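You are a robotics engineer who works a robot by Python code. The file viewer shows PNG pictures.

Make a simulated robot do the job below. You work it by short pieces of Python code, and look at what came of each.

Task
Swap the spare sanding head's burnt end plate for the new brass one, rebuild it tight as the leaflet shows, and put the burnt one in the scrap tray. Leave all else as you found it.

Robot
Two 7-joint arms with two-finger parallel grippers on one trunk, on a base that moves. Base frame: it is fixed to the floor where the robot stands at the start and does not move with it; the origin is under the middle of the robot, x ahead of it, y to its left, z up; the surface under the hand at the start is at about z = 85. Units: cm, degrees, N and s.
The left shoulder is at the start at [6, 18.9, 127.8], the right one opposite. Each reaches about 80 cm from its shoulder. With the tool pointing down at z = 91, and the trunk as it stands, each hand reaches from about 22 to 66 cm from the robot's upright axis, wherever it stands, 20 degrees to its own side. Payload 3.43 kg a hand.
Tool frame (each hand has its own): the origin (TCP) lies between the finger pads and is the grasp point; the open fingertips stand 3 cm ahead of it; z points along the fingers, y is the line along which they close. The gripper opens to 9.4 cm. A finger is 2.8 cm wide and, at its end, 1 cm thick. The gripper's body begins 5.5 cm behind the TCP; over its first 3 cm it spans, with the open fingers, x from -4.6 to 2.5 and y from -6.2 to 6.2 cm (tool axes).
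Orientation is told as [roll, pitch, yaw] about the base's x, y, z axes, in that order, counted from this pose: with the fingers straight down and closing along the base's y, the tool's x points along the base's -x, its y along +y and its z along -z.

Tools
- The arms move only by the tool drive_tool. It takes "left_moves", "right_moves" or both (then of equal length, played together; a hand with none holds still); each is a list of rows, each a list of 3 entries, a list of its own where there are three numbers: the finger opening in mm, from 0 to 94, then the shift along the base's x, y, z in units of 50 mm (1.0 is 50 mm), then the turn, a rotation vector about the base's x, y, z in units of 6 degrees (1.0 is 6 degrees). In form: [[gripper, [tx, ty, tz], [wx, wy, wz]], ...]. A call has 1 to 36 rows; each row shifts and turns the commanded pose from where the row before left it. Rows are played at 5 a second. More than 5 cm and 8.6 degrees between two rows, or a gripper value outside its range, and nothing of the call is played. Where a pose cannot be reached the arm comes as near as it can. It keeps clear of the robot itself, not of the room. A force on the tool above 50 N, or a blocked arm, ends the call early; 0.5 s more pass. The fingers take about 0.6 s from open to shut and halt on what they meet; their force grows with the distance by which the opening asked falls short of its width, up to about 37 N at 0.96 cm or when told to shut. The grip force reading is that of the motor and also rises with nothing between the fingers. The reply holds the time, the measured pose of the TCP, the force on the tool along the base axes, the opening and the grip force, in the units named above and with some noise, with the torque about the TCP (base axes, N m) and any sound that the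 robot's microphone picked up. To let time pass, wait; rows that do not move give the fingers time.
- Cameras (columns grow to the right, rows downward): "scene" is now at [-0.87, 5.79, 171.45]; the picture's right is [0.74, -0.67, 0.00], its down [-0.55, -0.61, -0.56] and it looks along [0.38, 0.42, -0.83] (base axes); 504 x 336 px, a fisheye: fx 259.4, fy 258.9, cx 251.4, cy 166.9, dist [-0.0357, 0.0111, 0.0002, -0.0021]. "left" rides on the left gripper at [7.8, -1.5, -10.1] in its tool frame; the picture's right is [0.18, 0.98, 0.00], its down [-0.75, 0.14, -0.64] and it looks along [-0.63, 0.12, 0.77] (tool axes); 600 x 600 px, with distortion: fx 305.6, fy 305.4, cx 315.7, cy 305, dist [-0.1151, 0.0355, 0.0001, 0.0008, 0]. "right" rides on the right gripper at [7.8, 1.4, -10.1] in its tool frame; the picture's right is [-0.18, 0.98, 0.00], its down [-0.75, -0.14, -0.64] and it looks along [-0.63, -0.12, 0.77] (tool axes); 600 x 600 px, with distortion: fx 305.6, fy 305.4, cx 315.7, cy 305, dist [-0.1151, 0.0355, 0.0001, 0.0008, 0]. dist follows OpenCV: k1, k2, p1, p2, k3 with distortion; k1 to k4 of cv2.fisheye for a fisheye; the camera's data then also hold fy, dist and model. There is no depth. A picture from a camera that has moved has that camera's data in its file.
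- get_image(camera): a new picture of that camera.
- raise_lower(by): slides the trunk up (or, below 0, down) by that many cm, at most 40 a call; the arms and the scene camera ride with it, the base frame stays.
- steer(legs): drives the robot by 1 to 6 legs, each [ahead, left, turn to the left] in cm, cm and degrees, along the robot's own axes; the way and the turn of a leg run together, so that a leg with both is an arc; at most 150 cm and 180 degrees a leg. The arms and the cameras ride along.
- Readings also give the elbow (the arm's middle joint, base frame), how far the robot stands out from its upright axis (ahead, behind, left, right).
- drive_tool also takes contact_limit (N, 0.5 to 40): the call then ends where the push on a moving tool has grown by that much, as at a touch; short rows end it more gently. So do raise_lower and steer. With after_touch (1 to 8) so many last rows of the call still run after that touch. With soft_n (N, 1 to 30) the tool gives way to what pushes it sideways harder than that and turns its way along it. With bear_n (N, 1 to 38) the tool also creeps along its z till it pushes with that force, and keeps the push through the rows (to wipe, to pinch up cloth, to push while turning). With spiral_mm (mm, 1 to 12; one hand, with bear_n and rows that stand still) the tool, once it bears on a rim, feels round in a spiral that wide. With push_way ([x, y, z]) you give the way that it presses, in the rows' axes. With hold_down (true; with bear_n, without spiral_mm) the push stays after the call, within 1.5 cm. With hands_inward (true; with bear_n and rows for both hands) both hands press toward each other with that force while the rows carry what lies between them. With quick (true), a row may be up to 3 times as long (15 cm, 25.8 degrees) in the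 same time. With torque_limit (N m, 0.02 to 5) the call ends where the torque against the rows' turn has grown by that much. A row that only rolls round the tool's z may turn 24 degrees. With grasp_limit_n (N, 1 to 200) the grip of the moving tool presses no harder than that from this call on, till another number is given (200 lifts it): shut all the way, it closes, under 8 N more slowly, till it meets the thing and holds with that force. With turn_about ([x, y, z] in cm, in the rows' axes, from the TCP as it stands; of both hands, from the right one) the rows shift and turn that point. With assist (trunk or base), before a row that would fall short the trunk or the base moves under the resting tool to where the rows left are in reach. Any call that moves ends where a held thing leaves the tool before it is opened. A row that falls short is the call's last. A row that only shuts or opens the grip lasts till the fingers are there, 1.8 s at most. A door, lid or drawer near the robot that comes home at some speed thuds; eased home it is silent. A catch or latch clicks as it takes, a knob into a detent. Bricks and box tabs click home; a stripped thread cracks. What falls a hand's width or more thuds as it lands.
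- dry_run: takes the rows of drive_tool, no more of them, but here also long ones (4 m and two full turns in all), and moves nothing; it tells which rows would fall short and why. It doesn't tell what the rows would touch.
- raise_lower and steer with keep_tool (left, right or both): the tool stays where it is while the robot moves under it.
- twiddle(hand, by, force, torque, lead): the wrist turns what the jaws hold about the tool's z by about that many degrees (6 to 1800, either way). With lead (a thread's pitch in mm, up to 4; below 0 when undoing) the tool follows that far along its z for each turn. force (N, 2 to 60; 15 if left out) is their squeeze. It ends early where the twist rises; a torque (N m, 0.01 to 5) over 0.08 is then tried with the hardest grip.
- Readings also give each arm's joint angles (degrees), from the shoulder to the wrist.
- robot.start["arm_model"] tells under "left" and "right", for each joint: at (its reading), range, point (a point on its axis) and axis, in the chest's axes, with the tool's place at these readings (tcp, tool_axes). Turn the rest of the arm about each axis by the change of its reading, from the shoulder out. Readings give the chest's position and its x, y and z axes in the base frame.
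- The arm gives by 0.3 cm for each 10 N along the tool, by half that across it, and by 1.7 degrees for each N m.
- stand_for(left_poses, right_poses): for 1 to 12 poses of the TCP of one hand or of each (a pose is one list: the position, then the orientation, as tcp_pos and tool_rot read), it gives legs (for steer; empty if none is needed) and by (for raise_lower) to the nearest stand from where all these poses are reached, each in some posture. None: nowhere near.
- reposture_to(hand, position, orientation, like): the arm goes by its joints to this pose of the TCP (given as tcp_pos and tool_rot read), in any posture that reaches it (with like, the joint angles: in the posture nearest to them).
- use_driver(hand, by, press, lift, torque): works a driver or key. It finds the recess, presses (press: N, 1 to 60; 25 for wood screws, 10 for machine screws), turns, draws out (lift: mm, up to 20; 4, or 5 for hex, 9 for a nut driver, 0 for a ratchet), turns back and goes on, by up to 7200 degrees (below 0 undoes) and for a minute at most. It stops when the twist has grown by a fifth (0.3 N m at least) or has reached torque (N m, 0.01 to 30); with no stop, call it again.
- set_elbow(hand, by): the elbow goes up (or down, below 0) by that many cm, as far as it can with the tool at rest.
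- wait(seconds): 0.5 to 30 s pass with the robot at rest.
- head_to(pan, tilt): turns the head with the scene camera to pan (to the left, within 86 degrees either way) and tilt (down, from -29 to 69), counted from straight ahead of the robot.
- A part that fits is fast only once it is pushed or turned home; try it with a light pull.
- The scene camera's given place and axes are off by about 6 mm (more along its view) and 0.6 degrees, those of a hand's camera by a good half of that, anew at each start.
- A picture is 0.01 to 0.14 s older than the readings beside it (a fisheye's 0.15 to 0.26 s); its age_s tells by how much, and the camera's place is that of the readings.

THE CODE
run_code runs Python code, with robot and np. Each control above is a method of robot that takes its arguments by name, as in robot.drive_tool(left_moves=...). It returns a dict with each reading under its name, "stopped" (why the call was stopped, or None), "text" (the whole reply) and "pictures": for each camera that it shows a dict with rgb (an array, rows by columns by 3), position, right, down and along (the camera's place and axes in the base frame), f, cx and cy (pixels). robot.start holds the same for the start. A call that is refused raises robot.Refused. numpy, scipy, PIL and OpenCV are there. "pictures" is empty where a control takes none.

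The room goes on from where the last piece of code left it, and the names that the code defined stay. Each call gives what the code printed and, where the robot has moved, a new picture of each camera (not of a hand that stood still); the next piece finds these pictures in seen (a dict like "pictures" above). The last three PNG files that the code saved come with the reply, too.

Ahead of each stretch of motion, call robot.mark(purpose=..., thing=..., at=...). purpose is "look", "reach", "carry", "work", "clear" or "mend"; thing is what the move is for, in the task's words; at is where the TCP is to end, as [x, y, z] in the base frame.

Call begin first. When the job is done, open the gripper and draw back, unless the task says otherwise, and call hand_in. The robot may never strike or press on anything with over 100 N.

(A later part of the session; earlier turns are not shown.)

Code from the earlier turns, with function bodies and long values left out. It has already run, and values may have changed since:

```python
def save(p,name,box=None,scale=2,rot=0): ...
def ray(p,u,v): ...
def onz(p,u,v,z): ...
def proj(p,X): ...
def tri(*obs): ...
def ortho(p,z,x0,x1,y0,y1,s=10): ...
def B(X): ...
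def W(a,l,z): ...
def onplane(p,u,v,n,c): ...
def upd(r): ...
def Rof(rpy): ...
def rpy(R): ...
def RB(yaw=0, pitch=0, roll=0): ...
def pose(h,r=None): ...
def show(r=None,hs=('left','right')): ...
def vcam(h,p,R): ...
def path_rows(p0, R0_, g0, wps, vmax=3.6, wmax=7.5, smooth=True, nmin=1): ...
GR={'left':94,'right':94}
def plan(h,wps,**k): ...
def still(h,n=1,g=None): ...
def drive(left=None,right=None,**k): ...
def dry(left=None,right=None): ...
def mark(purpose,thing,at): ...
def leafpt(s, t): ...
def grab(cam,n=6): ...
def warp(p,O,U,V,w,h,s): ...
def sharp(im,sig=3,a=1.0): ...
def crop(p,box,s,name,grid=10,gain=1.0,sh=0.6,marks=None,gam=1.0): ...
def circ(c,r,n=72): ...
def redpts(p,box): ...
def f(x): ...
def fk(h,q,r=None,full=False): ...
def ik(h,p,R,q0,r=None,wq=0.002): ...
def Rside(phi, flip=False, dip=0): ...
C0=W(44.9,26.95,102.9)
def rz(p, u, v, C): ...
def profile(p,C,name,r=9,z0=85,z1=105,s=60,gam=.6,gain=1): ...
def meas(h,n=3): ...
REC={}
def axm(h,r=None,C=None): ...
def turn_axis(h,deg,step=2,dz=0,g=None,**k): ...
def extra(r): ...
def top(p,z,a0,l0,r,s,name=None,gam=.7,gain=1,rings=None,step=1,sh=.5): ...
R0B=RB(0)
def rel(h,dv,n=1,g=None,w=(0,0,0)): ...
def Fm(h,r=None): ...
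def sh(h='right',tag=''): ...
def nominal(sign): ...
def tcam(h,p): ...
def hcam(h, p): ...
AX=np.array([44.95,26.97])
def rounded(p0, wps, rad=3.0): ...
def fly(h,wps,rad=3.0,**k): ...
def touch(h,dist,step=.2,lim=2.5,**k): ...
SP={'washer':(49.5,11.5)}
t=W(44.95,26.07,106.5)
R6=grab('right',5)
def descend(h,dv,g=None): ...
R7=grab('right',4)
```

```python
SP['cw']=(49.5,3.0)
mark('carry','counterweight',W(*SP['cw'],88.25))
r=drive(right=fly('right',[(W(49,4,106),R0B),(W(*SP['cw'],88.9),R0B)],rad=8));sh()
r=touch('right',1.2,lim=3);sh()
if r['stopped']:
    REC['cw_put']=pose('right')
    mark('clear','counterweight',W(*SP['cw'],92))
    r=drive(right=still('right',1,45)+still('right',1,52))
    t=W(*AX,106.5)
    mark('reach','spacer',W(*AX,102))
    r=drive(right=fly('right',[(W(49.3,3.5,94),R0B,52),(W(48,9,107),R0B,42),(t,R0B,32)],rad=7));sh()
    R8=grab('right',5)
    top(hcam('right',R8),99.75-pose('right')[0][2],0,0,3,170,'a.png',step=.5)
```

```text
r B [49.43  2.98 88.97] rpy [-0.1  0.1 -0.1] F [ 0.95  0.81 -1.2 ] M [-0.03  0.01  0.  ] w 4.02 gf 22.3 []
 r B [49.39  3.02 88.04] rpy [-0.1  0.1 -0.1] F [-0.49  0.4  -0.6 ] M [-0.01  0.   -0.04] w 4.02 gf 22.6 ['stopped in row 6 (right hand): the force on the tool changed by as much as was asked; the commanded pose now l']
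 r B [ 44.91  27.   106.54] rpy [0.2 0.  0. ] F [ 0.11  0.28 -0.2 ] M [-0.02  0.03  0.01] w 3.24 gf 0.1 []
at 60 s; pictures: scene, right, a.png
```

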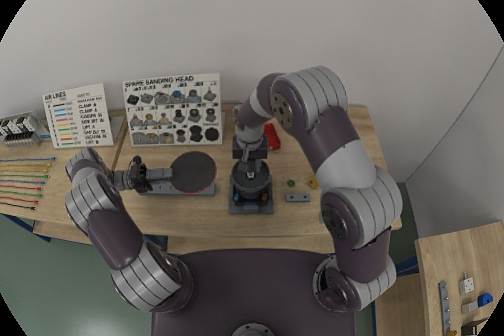

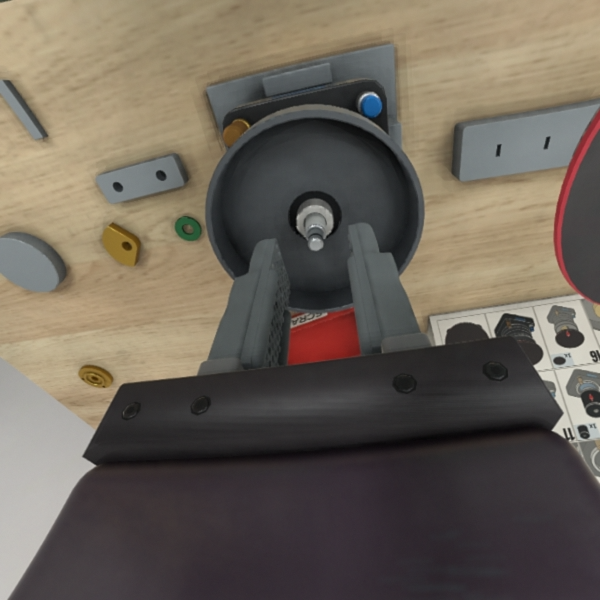

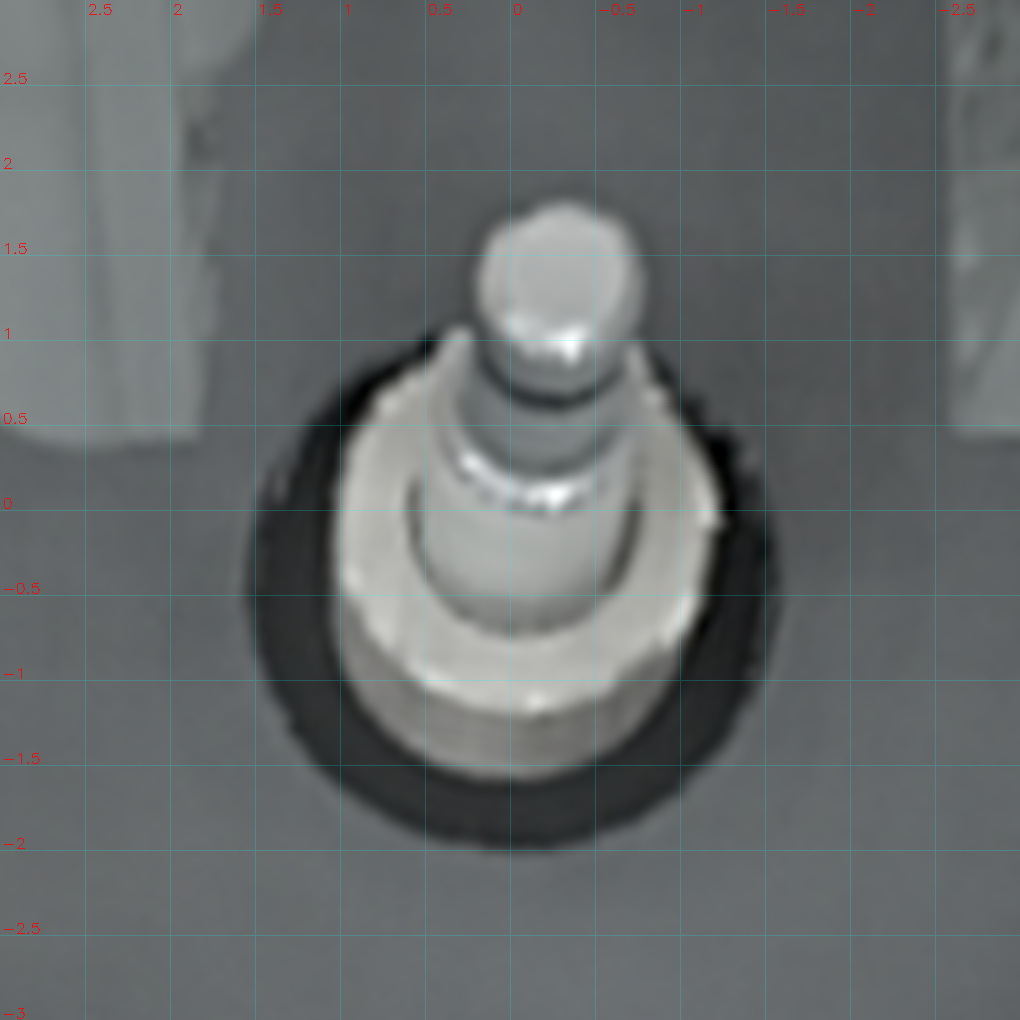

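```python
r=drive(right=descend('right',W(-.1,-.07,-4.35),32)+still('right',1,25)+still('right',3,15));sh()
REC['spacer']=pose('right')
mark('carry','spacer',W(*AX,106.5))
r=drive(right=[[15,[0,0,z/5],[0,0,0]] for z in(.2,.4,.6,.8,.9,.9,.5)],contact_limit=6);sh()
R9=grab('right',4)
top(hcam('right',R9),-2.3,0,0,3,150,'a.png',step=.5)
```

```text
r B [ 44.92  26.86 102.28] rpy [0.1 0.2 0.1] F [ 0.16  0.48 -0.24] M [-0.03  0.01 -0.01] w 2.03 gf 19.4 []
 r B [ 44.76  26.88 106.51] rpy [0.1 0.2 0.1] F [-0.54 -0.86 -0.2 ] M [0.01 0.01 0.  ] w 2.03 gf 19.3 []
at 65 s; pictures: scene, right, a.png
```

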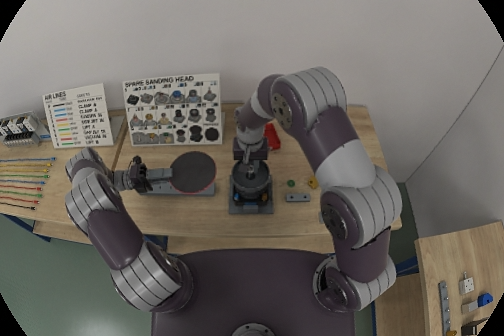

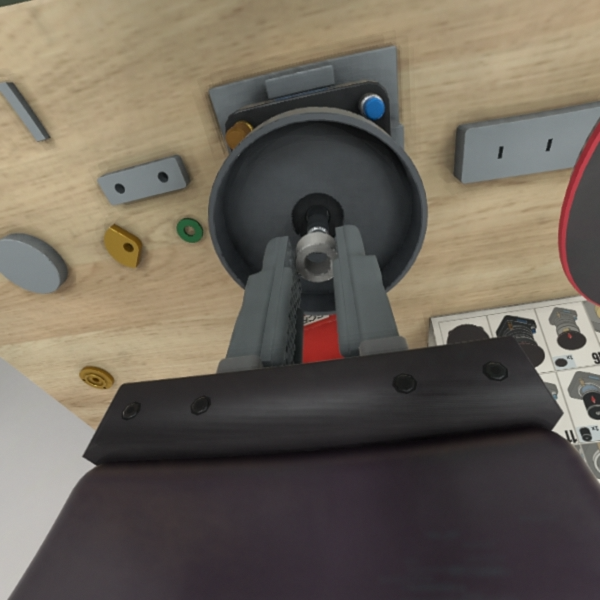

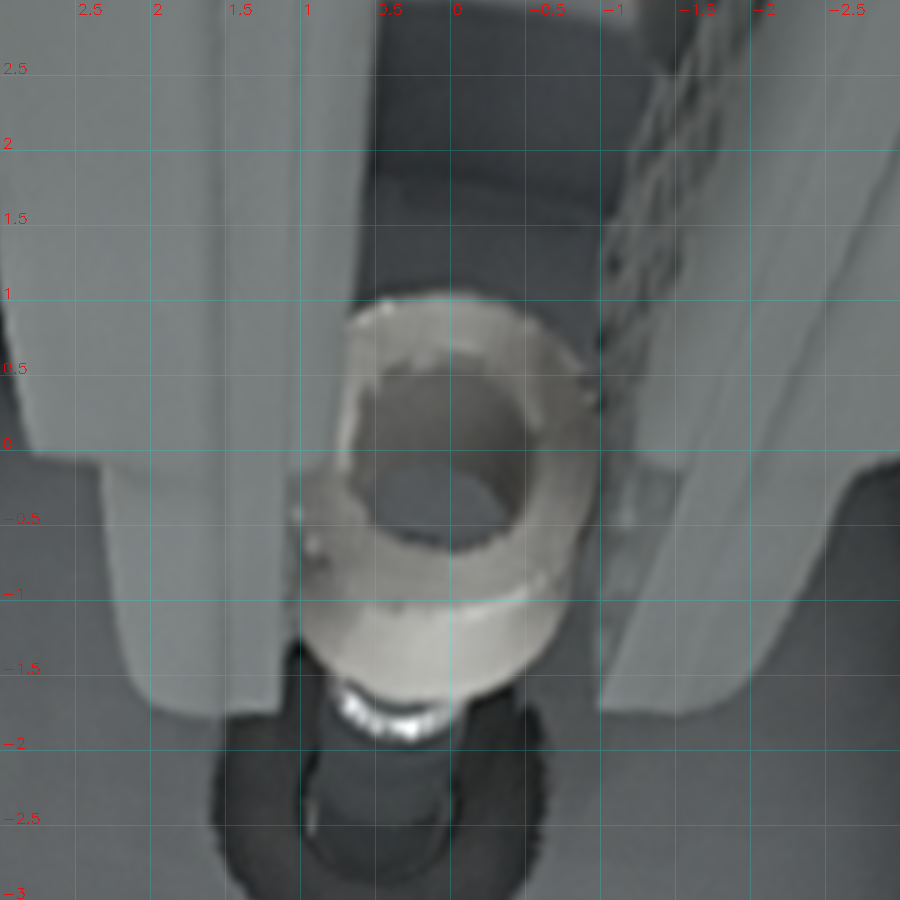

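```python
SP['spacer']=(55.5,11.5)
mark('carry','spacer',W(*SP['spacer'],88.6))
r=drive(right=fly('right',[(W(54,12.5,106),R0B),(W(*SP['spacer'],89.3),R0B)],rad=7));sh()
r=touch('right',1.3,lim=2.5);sh()
if r['stopped']:
    REC['spacer_put']=pose('right')
    mark('clear','spacer',W(*SP['spacer'],92))
    r=drive(right=still('right',1,26)+still('right',1,32))
    t=W(44.93,21.15,105.5)
    mark('reach','shroud',W(44.93,21.15,102.3))
    r=drive(right=fly('right',[(W(55.3,11.7,95),R0B,32),(W(52,14,106.5),R0B,26),(t,R0B,22)],rad=6));sh()
    R10=grab('right',5)
    top(hcam('right',R10),100.95-pose('right')[0][2],0,5,8,70,'a.png',step=1,rings=[(0,5.8,6),(0,5.8,5.7)])
```

```text
r B [55.71 11.39 89.29] rpy [-0.2 -0.1  0. ] F [-0.73  0.06 -0.2 ] M [-0.04 -0.02  0.01] w 2.03 gf 19.4 []
 r B [55.71 11.37 88.48] rpy [-0.1 -0.1  0. ] F [-0.49  0.4   0.2 ] M [0.01 0.02 0.03] w 2.03 gf 19.5 ['stopped in row 6 (right hand): the force on the tool changed by as much as was asked; the commanded pose now l']
 r B [ 44.83  21.12 105.5 ] rpy [ 0.1 -0.3  0. ] F [0.66 0.6  0.2 ] M [0.   0.01 0.01] w 2.19 gf 0.1 []
at 72 s; pictures: scene, right, a.png
```

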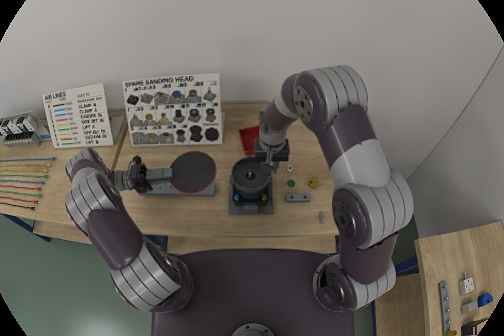

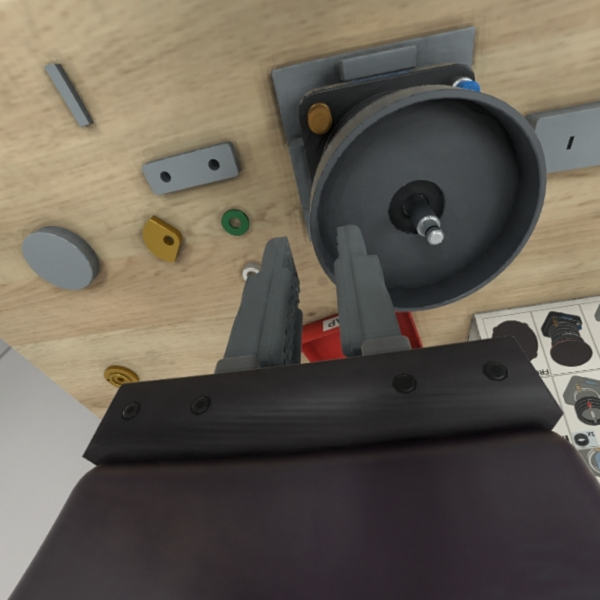

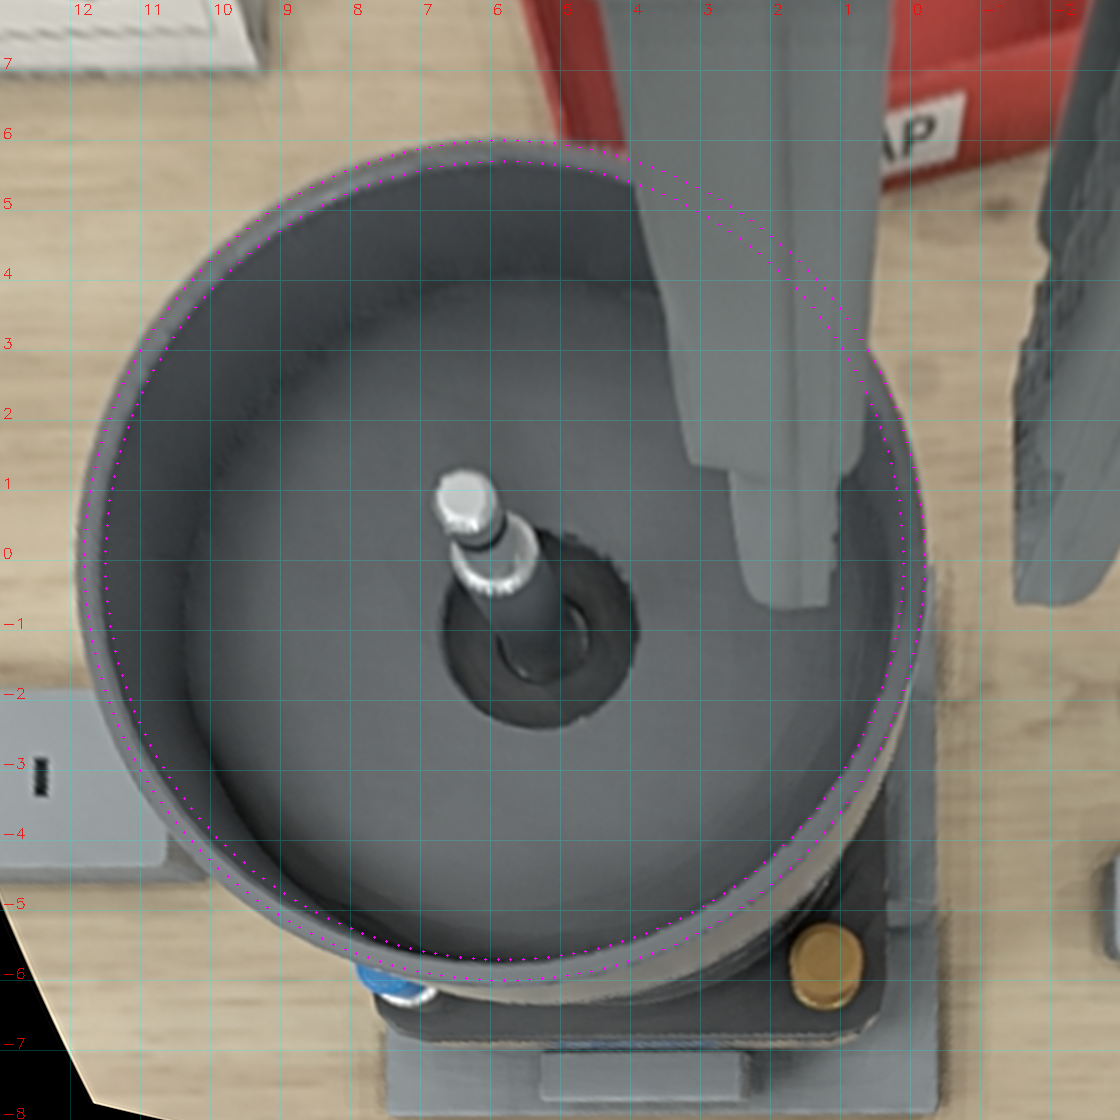

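```python
r=drive(right=descend('right',W(0,.03,-3.08),20)+still('right',1,12)+still('right',1,6)+still('right',3,0));sh()
REC['shroud']=pose('right')
mark('carry','shroud',W(44.93,21.15,108))
r=drive(right=[[0,[0,0,z/5],[0,0,0]] for z in(.1,.15,.15,.2,.3,.4)],contact_limit=7);sh()
L10=grab('left',3);profile(L10,C0,'a.png',z0=88,z1=106,s=55)
```

```text
r B [ 44.98  21.13 102.41] rpy [ 0.3  0.  -0.2] F [0.94 0.59 0.14] M [-0.04 -0.02 -0.07] w 0.4 gf 37.0 ['heard: snap']
 r B [ 44.91  21.03 102.49] rpy [ 0.4 -0.2 -0.2] F [ 1.18 -0.56  2.  ] M [ 0.02 -0.04 -0.08] w 0.4 gf 37.0 ['heard: pop', 'stopped in row 4 (right hand): the force on the tool changed by as much as was asked; the commanded pose now l']
at 76 s; pictures: scene, right, a.png
```

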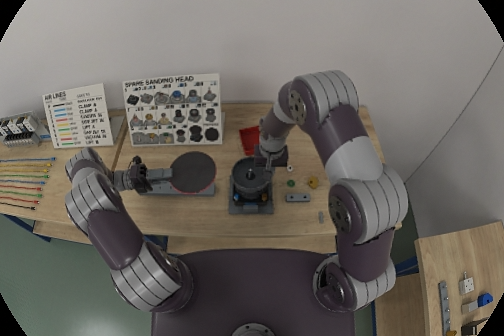

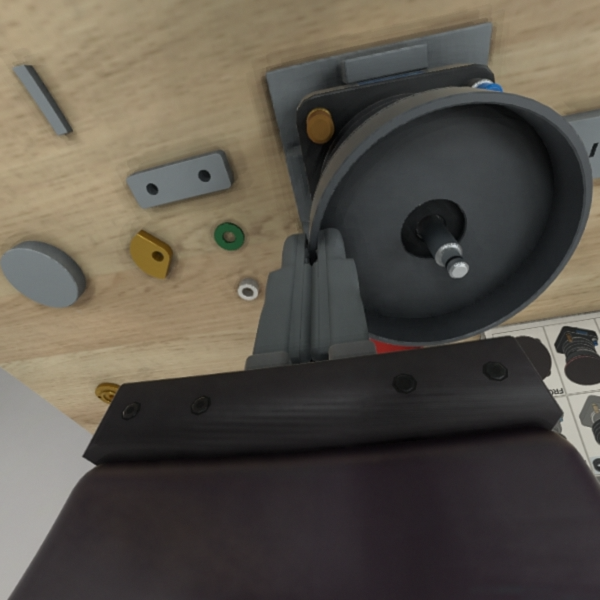

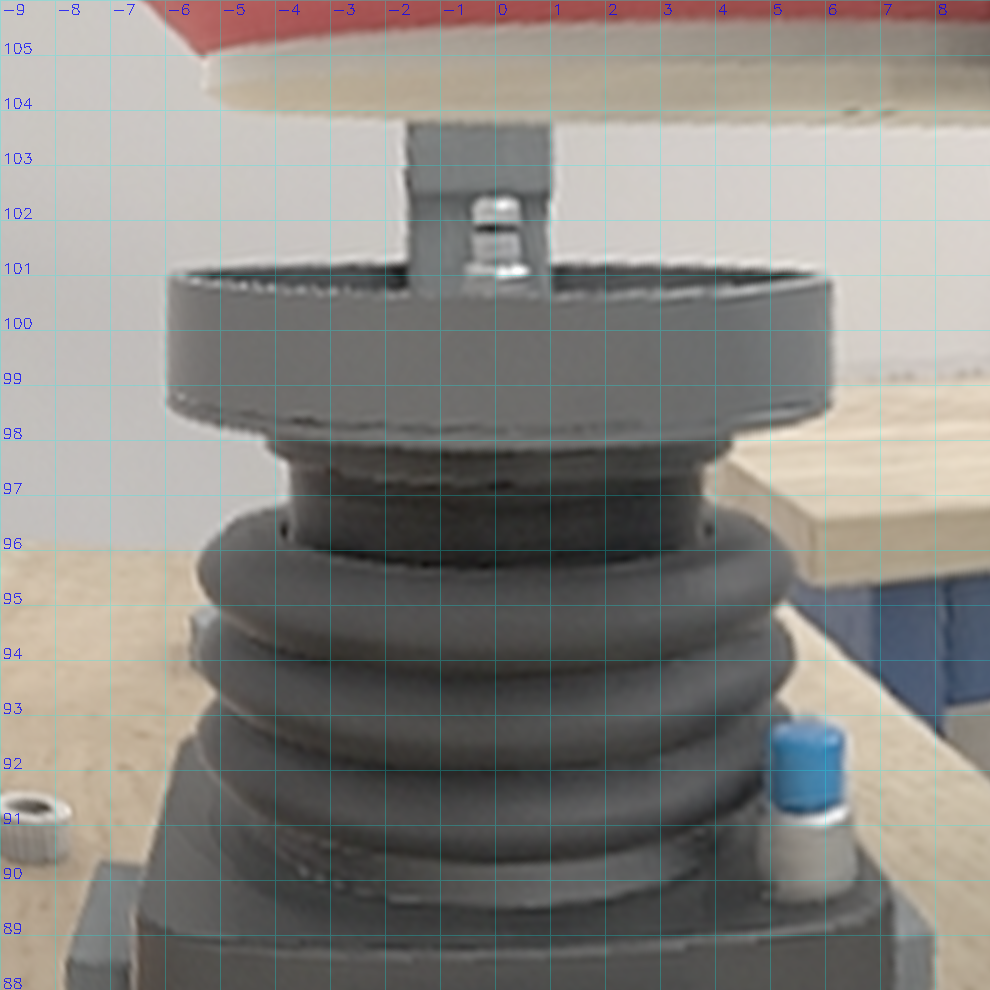

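```python
for i in range(8):
    r=drive(right=rel('right',[0,0,.13]));sh(tag=str(i))
    if r['right_ft_force'][2]<-16: break
    if i>=4 and abs(r['right_ft_force'][2])<2.5: break
L11=grab('left',3);profile(L11,C0,'a.png',z0=88,z1=106,s=55)
```

```text
0 r B [ 44.93  20.99 102.51] rpy [ 0.4 -0.1 -0.1] F [1.15 1.06 0.  ] M [ 0.03 -0.01 -0.07] w 0.4 gf 36.9 []
1 r B [ 44.9   20.92 102.79] rpy [ 0.3 -0.1 -0.3] F [ 1.99  0.74 -0.5 ] M [-0.06 -0.07 -0.1 ] w 0.4 gf 36.9 []
2 r B [ 44.84  21.07 102.96] rpy [ 0.2  0.  -0.3] F [ 0.69  1.24 -2.6 ] M [-0.08 -0.01 -0.1 ] w 0.4 gf 37.3 []
3 r B [ 44.96  21.06 103.1 ] rpy [ 0.2  0.1 -0.1] F [ 0.57  0.1  -1.2 ] M [-0.03  0.01 -0.05] w 0.39 gf 36.7 []
4 r B [ 44.85  20.99 103.19] rpy [ 0.3 -0.1 -0.3] F [ 2.14  1.11 -1.5 ] M [-0.06 -0.05 -0.1 ] w 0.39 gf 37.0 []
at 78 s; pictures: scene, right, a.png
```

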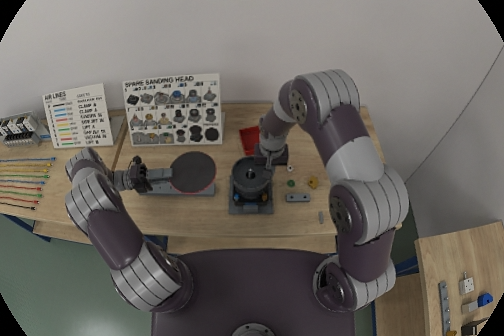

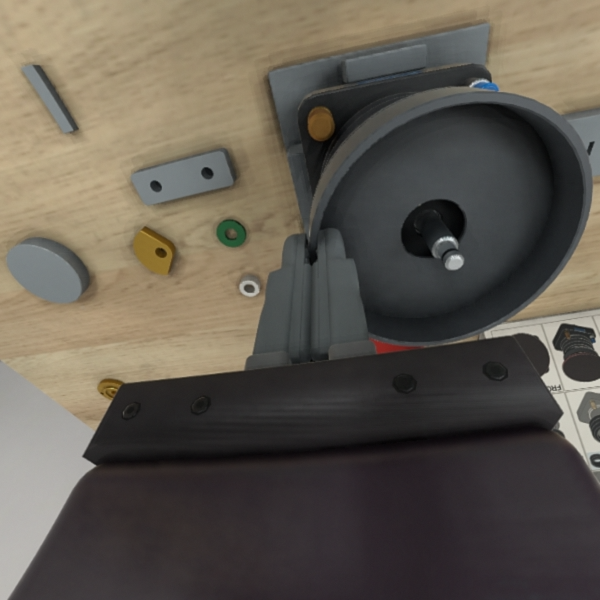

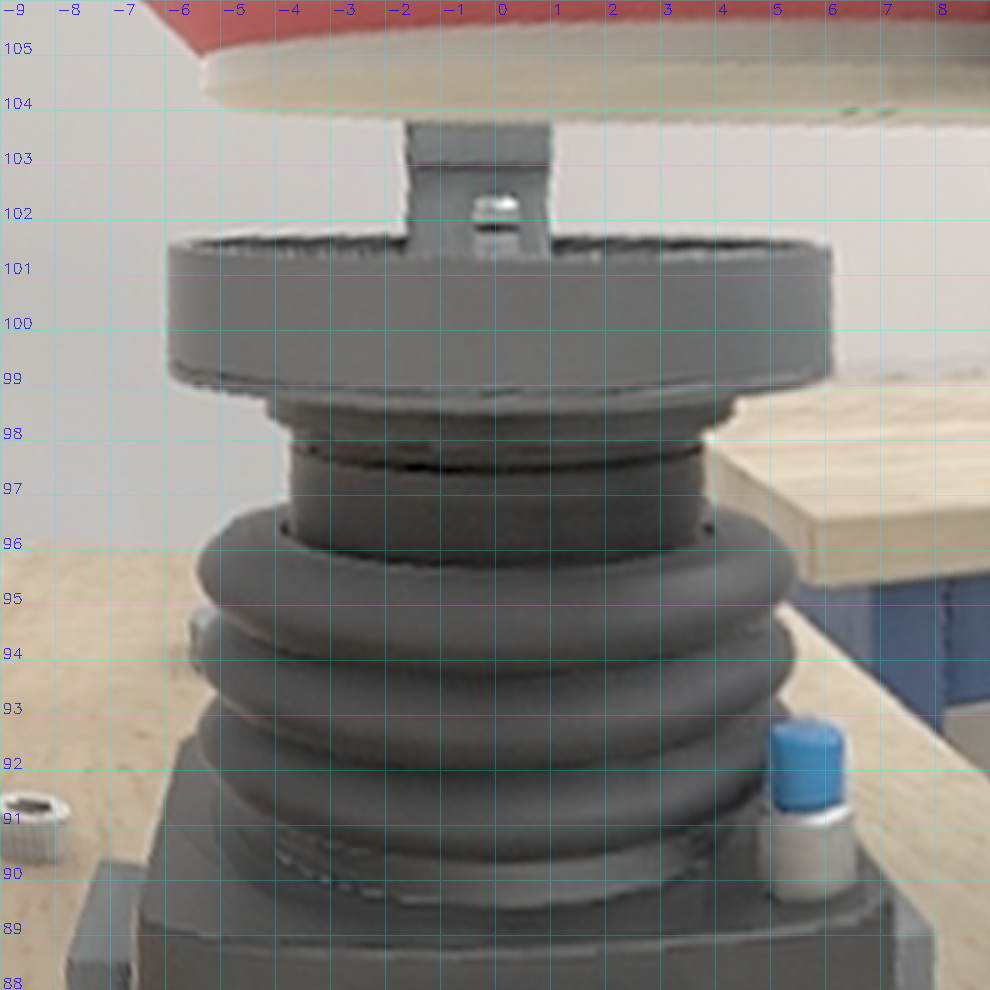

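```python
r=drive(right=[[0,[0,0,z/5],[0,0,0]] for z in(.4,.8,1.2,1.4,1.2)],contact_limit=6);sh()
R11=grab('right',4)
SP['shroud']=(36.5,-14.4)
if not r['stopped']:
    mark('carry','shroud',W(*SP['shroud'],89.45))
    r=drive(right=fly('right',[(W(38,-10,107.5),R0B),(W(*SP['shroud'],98),R0B),(W(*SP['shroud'],90.2),R0B)],rad=7));sh()
    r=touch('right',1.3,lim=2.5);sh()
L12=grab('left',4);profile(L12,C0,'a.png',z0=88,z1=104,s=60,gam=.5)
```

```text
r B [ 44.86  21.01 108.13] rpy [ 0.3 -0.1  0. ] F [ 1.03 -0.39 -1.8 ] M [-0.05 -0.01  0.01] w 0.39 gf 37.3 []
 r B [ 36.36 -14.48  90.3 ] rpy [ 0.2 -0.1  0.1] F [-0.15 -1.23 -0.5 ] M [-0.02  0.03 -0.03] w 0.39 gf 36.8 []
 r B [ 36.48 -14.44  89.68] rpy [ 0.2 -0.1  0.1] F [ 0.21 -0.29 -0.5 ] M [-0.06  0.02  0.  ] w 0.39 gf 36.7 ['stopped in row 5 (right hand): the force on the tool changed by as much as was asked; the commanded pose now l']
at 86 s; pictures: scene, right, a.png
```

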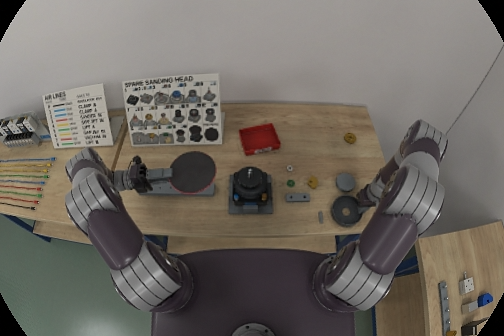

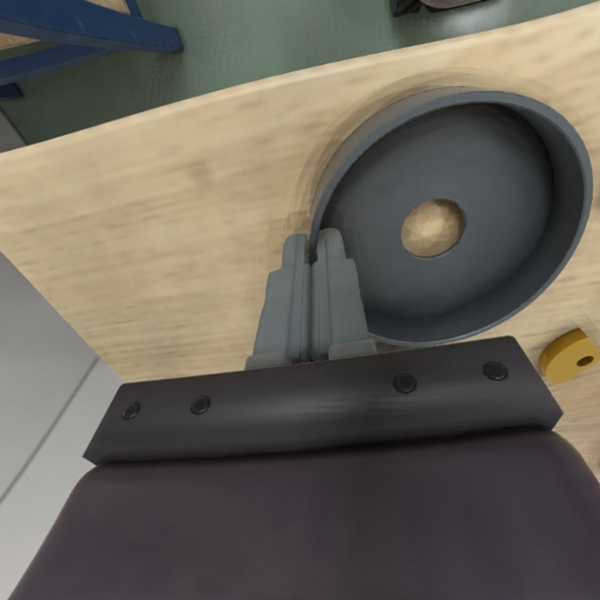

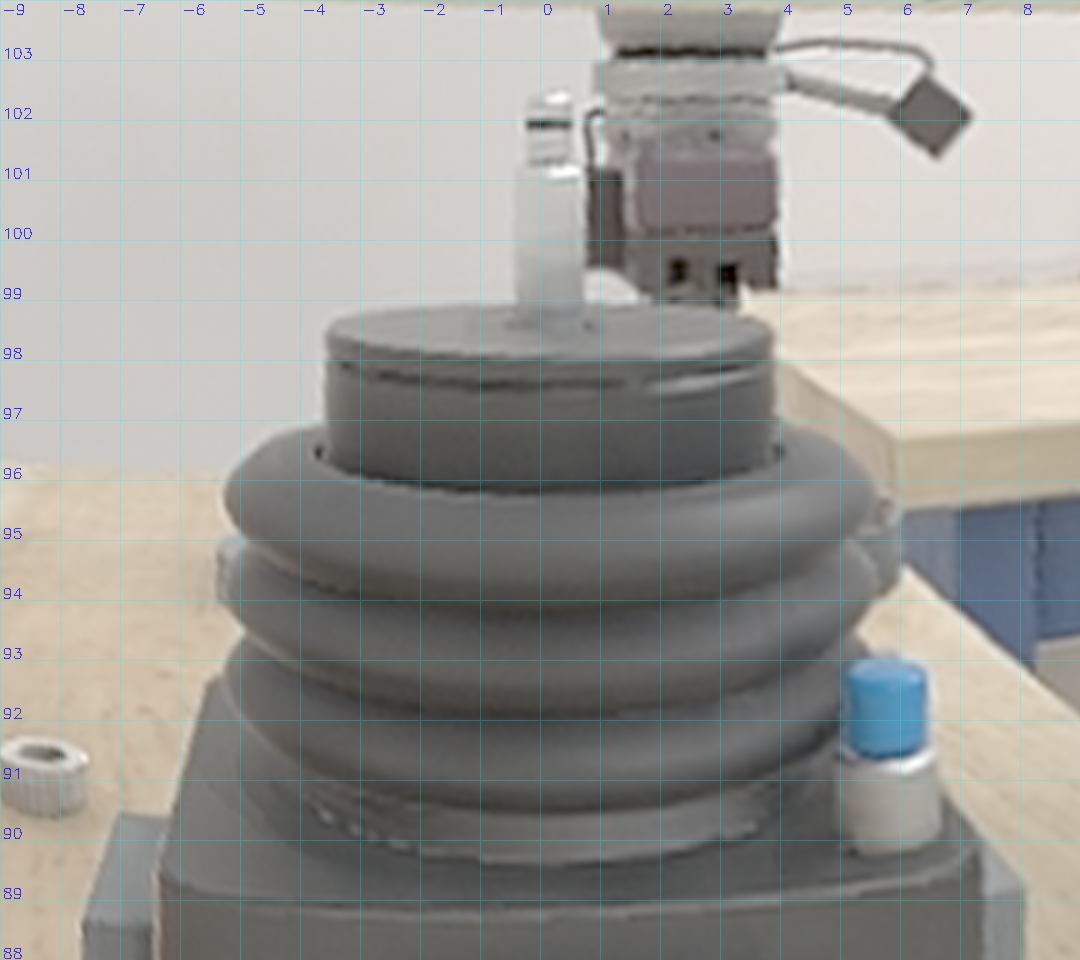

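```python
REC['shroud_put']=pose('right')
mark('clear','shroud',W(*SP['shroud'],94))
r=drive(right=still('right',1,10)+still('right',1,20))
AX=np.array([44.93,26.95])
t=W(AX[0]+4.25,AX[1],100.6)
mark('reach','ribbed ring',W(AX[0]+4.25,AX[1],96.6))
r=drive(right=fly('right',[(W(36.5,-14.4,96),R0B,22),(W(46,10,106.5),R0B,80),(W(AX[0]+4.25,AX[1],106.5),R0B,94),(t,R0B,94)],rad=4));sh()
R12=grab('right',5)
top(hcam('right',R12),95.7-pose('right')[0][2],-3.5,0,7,80,'a.png',step=1,rings=[(-4.25,0,5.41)],gam=.55)
```

```text
r B [ 49.1   26.89 100.64] rpy [-0.2 -0.3  0. ] F [-0.26 -0.12  0.2 ] M [-0.01 -0.03 -0.01] w 9.37 gf 0.0 []
at 92 s; pictures: scene, right, a.png
```

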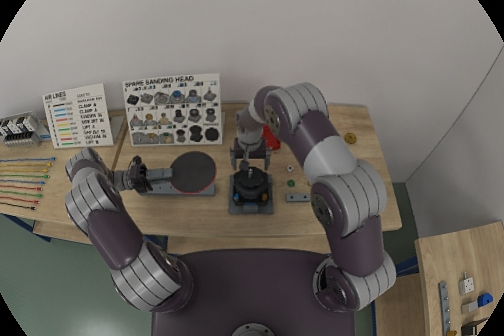

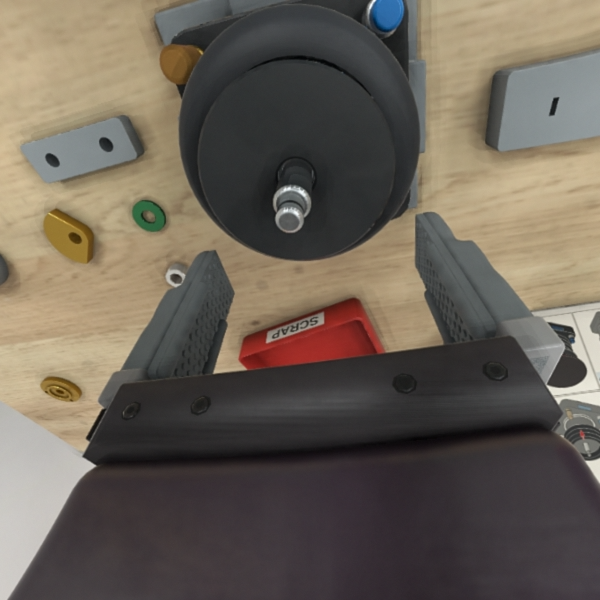

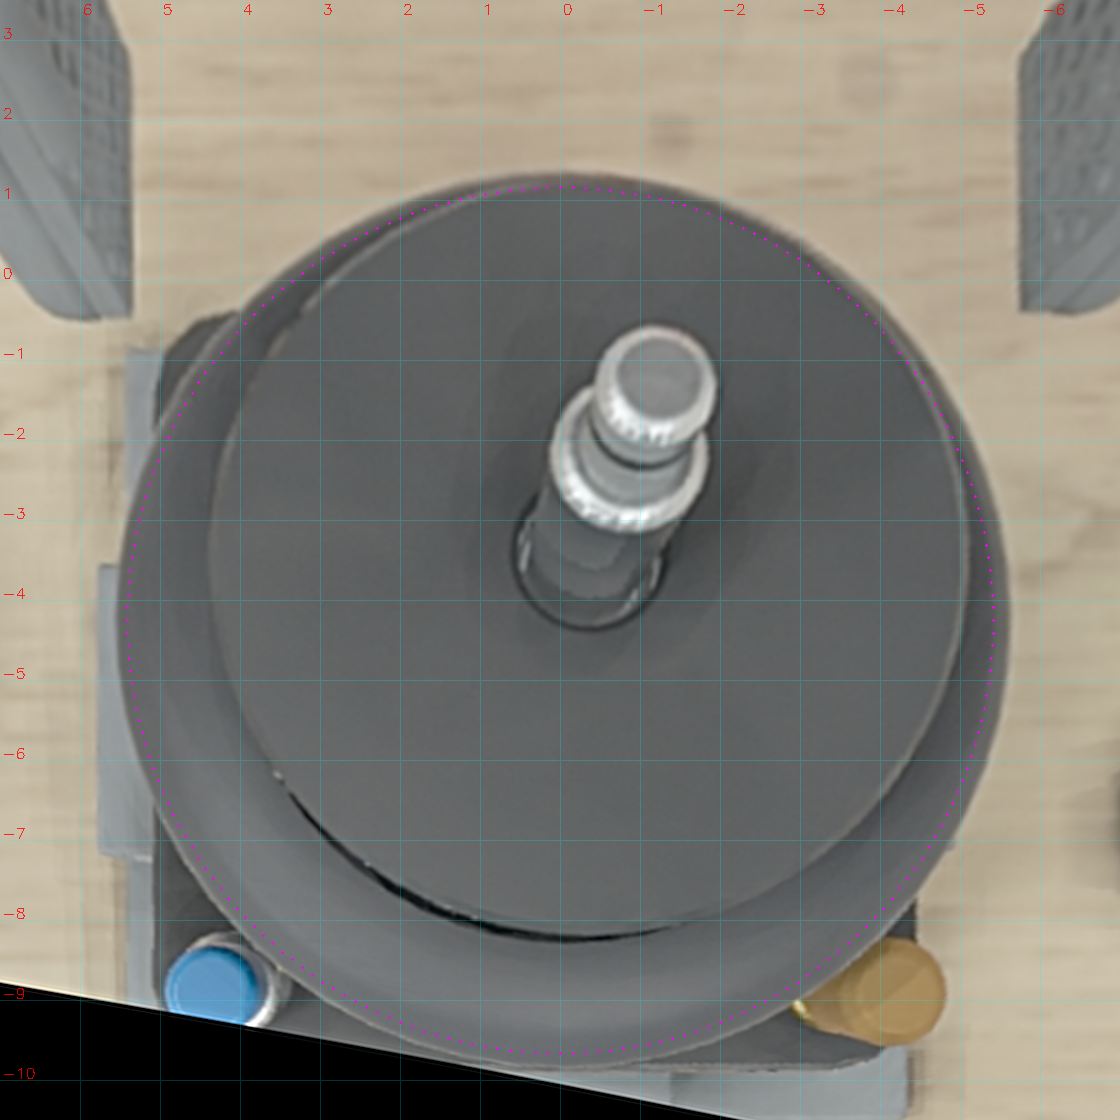

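```python
r=drive(right=rel('right',W(.05,-.04,-1.2),2)+rel('right',[0,0,-2.95],7),contact_limit=5);sh()
if not r['stopped']:
    Ra=grab('right',3)
    r=drive(right=still('right',1,90)+still('right',1,86)+still('right',3,80));sh()
    REC['ring']=pose('right')
    Rb=grab('right',3)
    mark('carry','ribbed ring',pose('right')[0]+[0,0,1])
    r=drive(right=[[80,[0,0,z/5],[0,0,0]] for z in(.15,.2,.3,.35)],contact_limit=6);sh()
    Rc=grab('right',3)
    L13=grab('left',4);profile(L13,C0,'a.png',z0=88,z1=104,s=60,gam=.5)
```

```text
r B [49.18 26.9  96.23] rpy [-0.2 -0.2  0. ] F [ 0.15 -0.16  0.3 ] M [ 0.02  0.03 -0.03] w 9.37 gf 0.0 []
 r B [49.39 26.85 96.31] rpy [-0.2 -0.2 -0.1] F [ 3.05 -0.32  0.37] M [-0.01 -0.02  0.01] w 8.59 gf 19.7 []
 r B [49.5  26.93 97.29] rpy [-0.1 -0.5 -0.1] F [ 5.72 -1.01 -0.3 ] M [-0.07 -0.06  0.  ] w 8.38 gf 12.6 ['stopped in row 4 (right hand): the force on the tool changed by as much as was asked; the commanded pose now l']
at 97 s; pictures: scene, right, a.png
```

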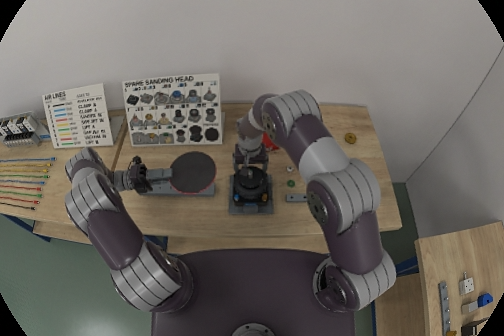

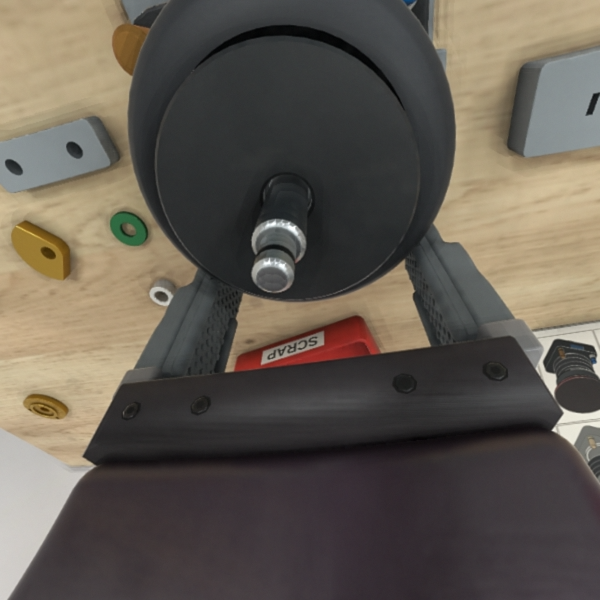

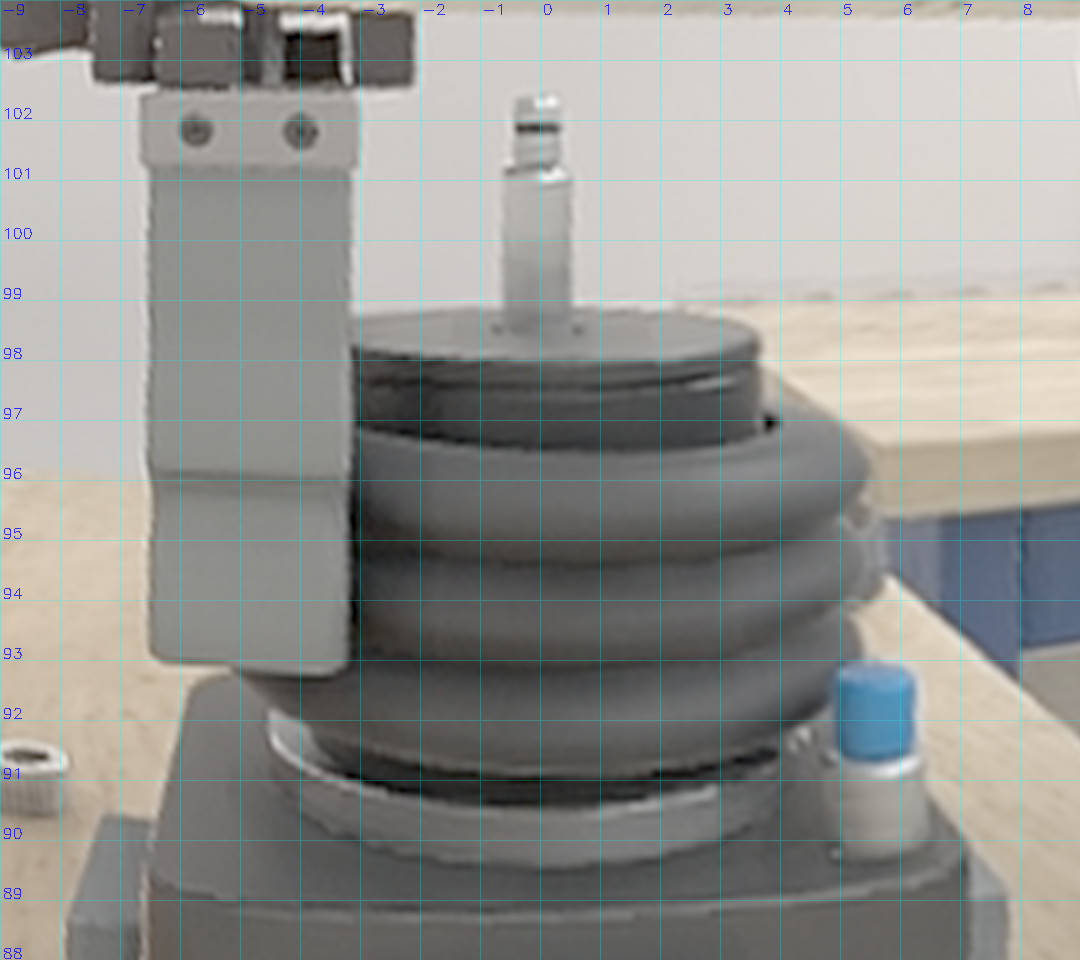

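```python
mark('mend','ribbed ring',pose('right')[0]+[0,0,-.65])
r=drive(right=rel('right',W(-.08,0,-.62),2)+still('right',1,88)+still('right',2,94));sh()
t=W(*AX,104.5)
mark('reach','housing',W(*AX,99.9))
r=drive(right=fly('right',[(W(49.4,26.93,101.2),R0B,94),(t,R0B,90)],rad=2,vmax=2.2));sh()
R13=grab('right',5)
top(hcam('right',R13),98.55-pose('right')[0][2],0,0,6,90,'a.png',step=1,rings=[(0,0,3.75)],gam=.55)
L14=grab('left',4);profile(L14,C0,'b.png',z0=88,z1=104,s=50,gam=.5)
```

```text
r B [49.12 26.92 96.6 ] rpy [-0.2 -0.1 -0.1] F [ 0.51 -0.    0.59] M [ 0.01 -0.04 -0.02] w 9.38 gf 0.1 []
 r B [ 45.04  26.71 104.44] rpy [ 0.2 -0.2 -0.2] F [0.13 0.06 0.4 ] M [-0.02 -0.   -0.02] w 8.97 gf 0.1 []
at 101 s; pictures: scene, right, a.png, b.png
```

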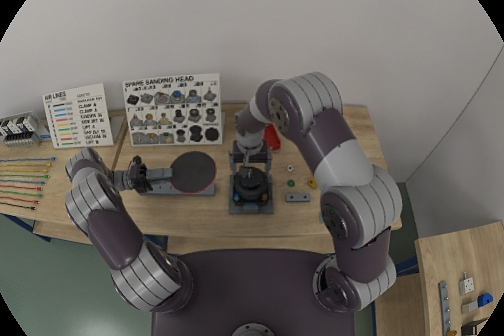

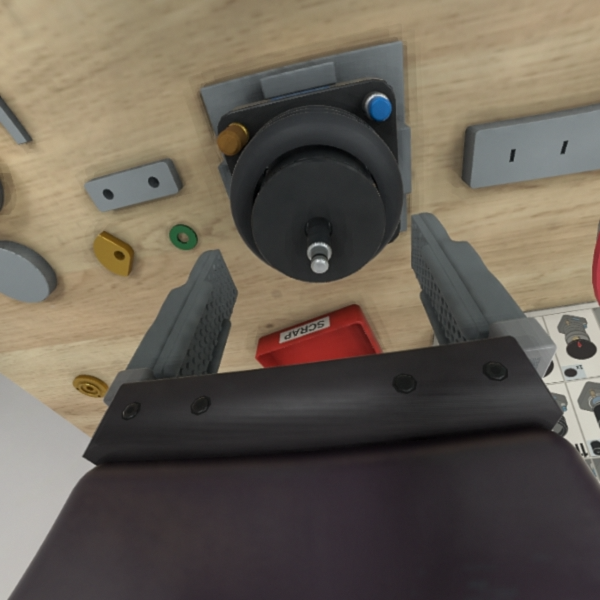

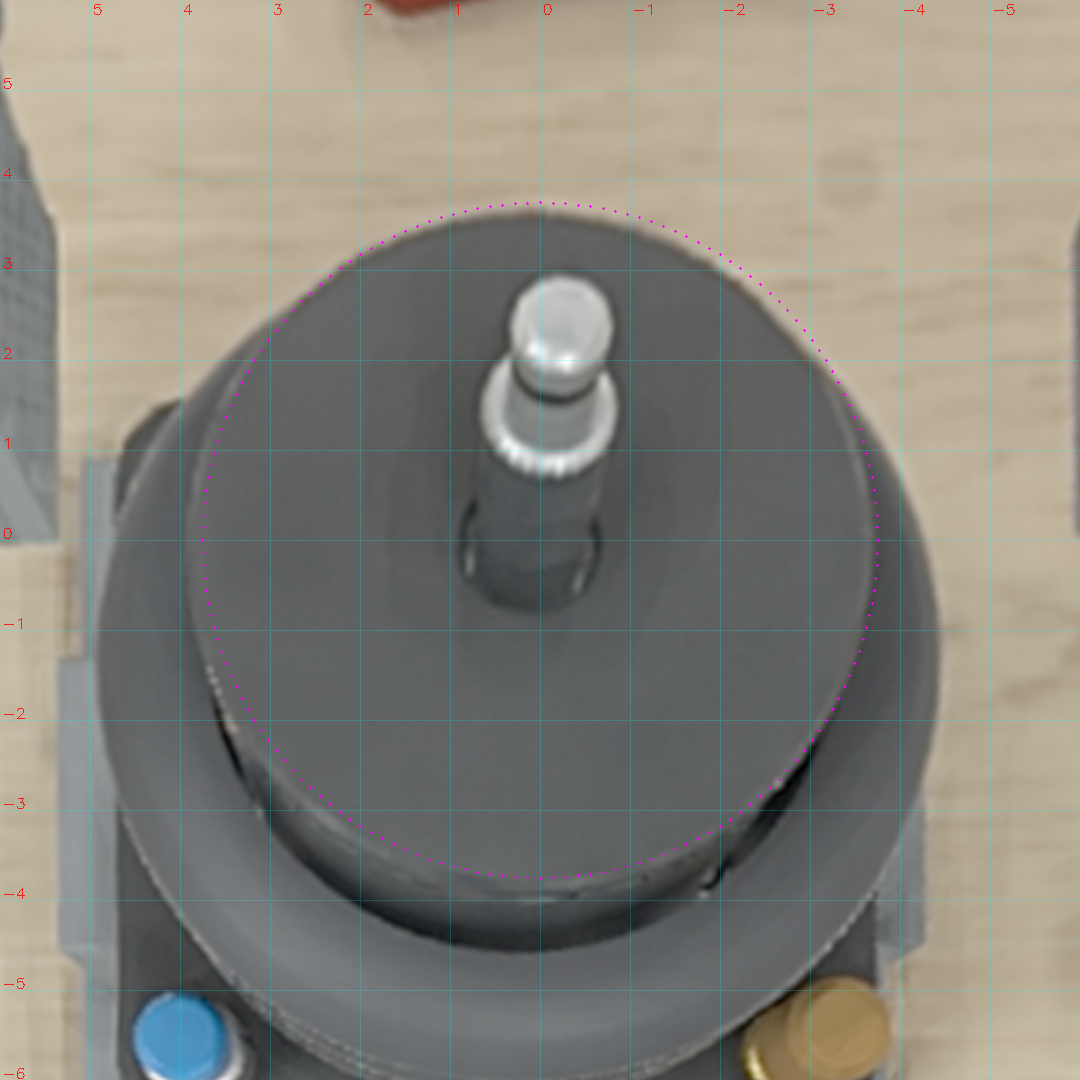

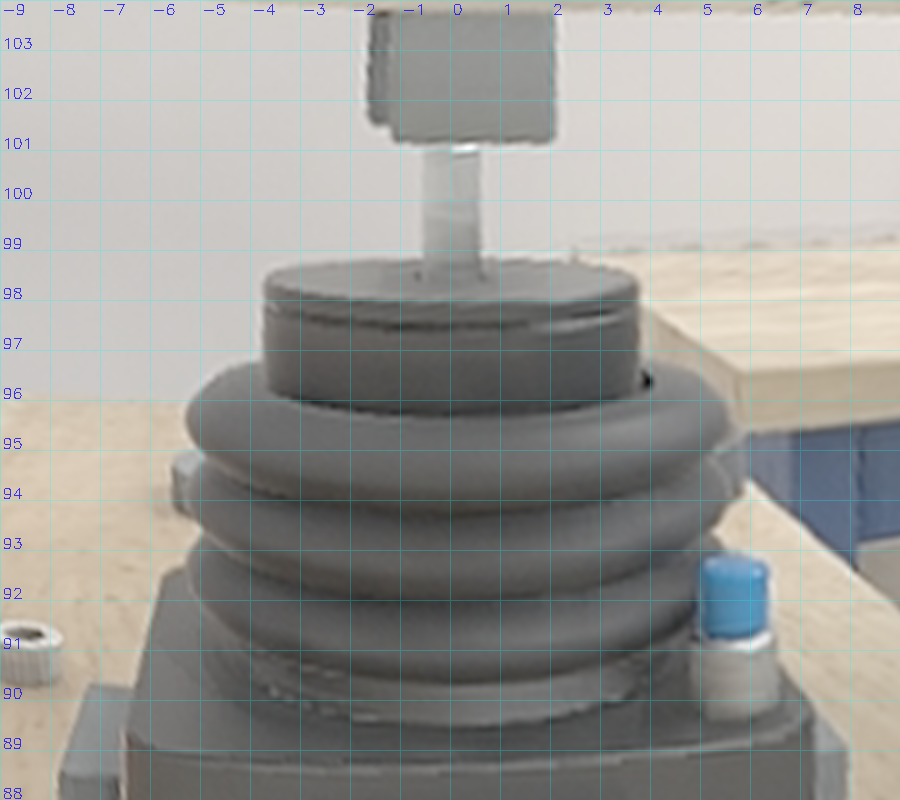

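```python
r=drive(right=descend('right',W(-.08,.1,-4.55),87)+still('right',1,79)+still('right',1,72)+still('right',3,62));sh()
REC['housing']=pose('right');R14=grab('right',4)
mark('work','housing',pose('right')[0]+[0,0,1])
for i in range(9):
    r=drive(right=rel('right',[0,0,.14]));sh(tag=str(i))
    if r['right_ft_force'][2]<-22 or any('pop' in x for x in extra(r)): break
    if i>=3 and abs(r['right_ft_force'][2])<4: break
L15=grab('left',3);profile(L15,C0,'a.png',z0=85,z1=104,s=50,gam=.5)
```

```text
r B [44.88 27.05 99.77] rpy [ 0.  -0.1 -0.1] F [-0.06 -2.35  0.35] M [ 0.07 -0.05  0.  ] w 7.57 gf 36.7 []
0 r B [44.88 27.05 99.77] rpy [ 0.  -0.1 -0.1] F [-1.01 -4.32 -3.1 ] M [ 0.03 -0.1  -0.06] w 7.57 gf 36.4 []
1 r B [44.88 27.05 99.77] rpy [ 0.  -0.1 -0.1] F [-0.15 -3.48 -7.9 ] M [ 0.09 -0.12 -0.01] w 7.57 gf 36.5 []
2 r B [44.88 27.05 99.77] rpy [ 0.  -0.1 -0.1] F [  1.1  -1.6 -10.7] M [ 0.08 -0.16 -0.03] w 7.57 gf 36.9 []
3 r B [44.88 27.05 99.77] rpy [ 0.   0.  -0.1] F [  0.6   -1.51 -14.7 ] M [ 0.05 -0.13 -0.04] w 7.57 gf 37.3 []
4 r B [44.89 27.04 99.77] rpy [ 0.   0.  -0.1] F [ -0.48   0.72 -20.4 ] M [ 0.09 -0.08  0.02] w 7.57 gf 36.2 []
5 r B [ 44.94  26.87 100.1 ] rpy [-0.1  0.2  0. ] F [ -0.34   0.24 -24.9 ] M [-0.03  0.01  0.03] w 7.56 gf 37.0 []
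at 106 s; pictures: scene, right, a.png
```

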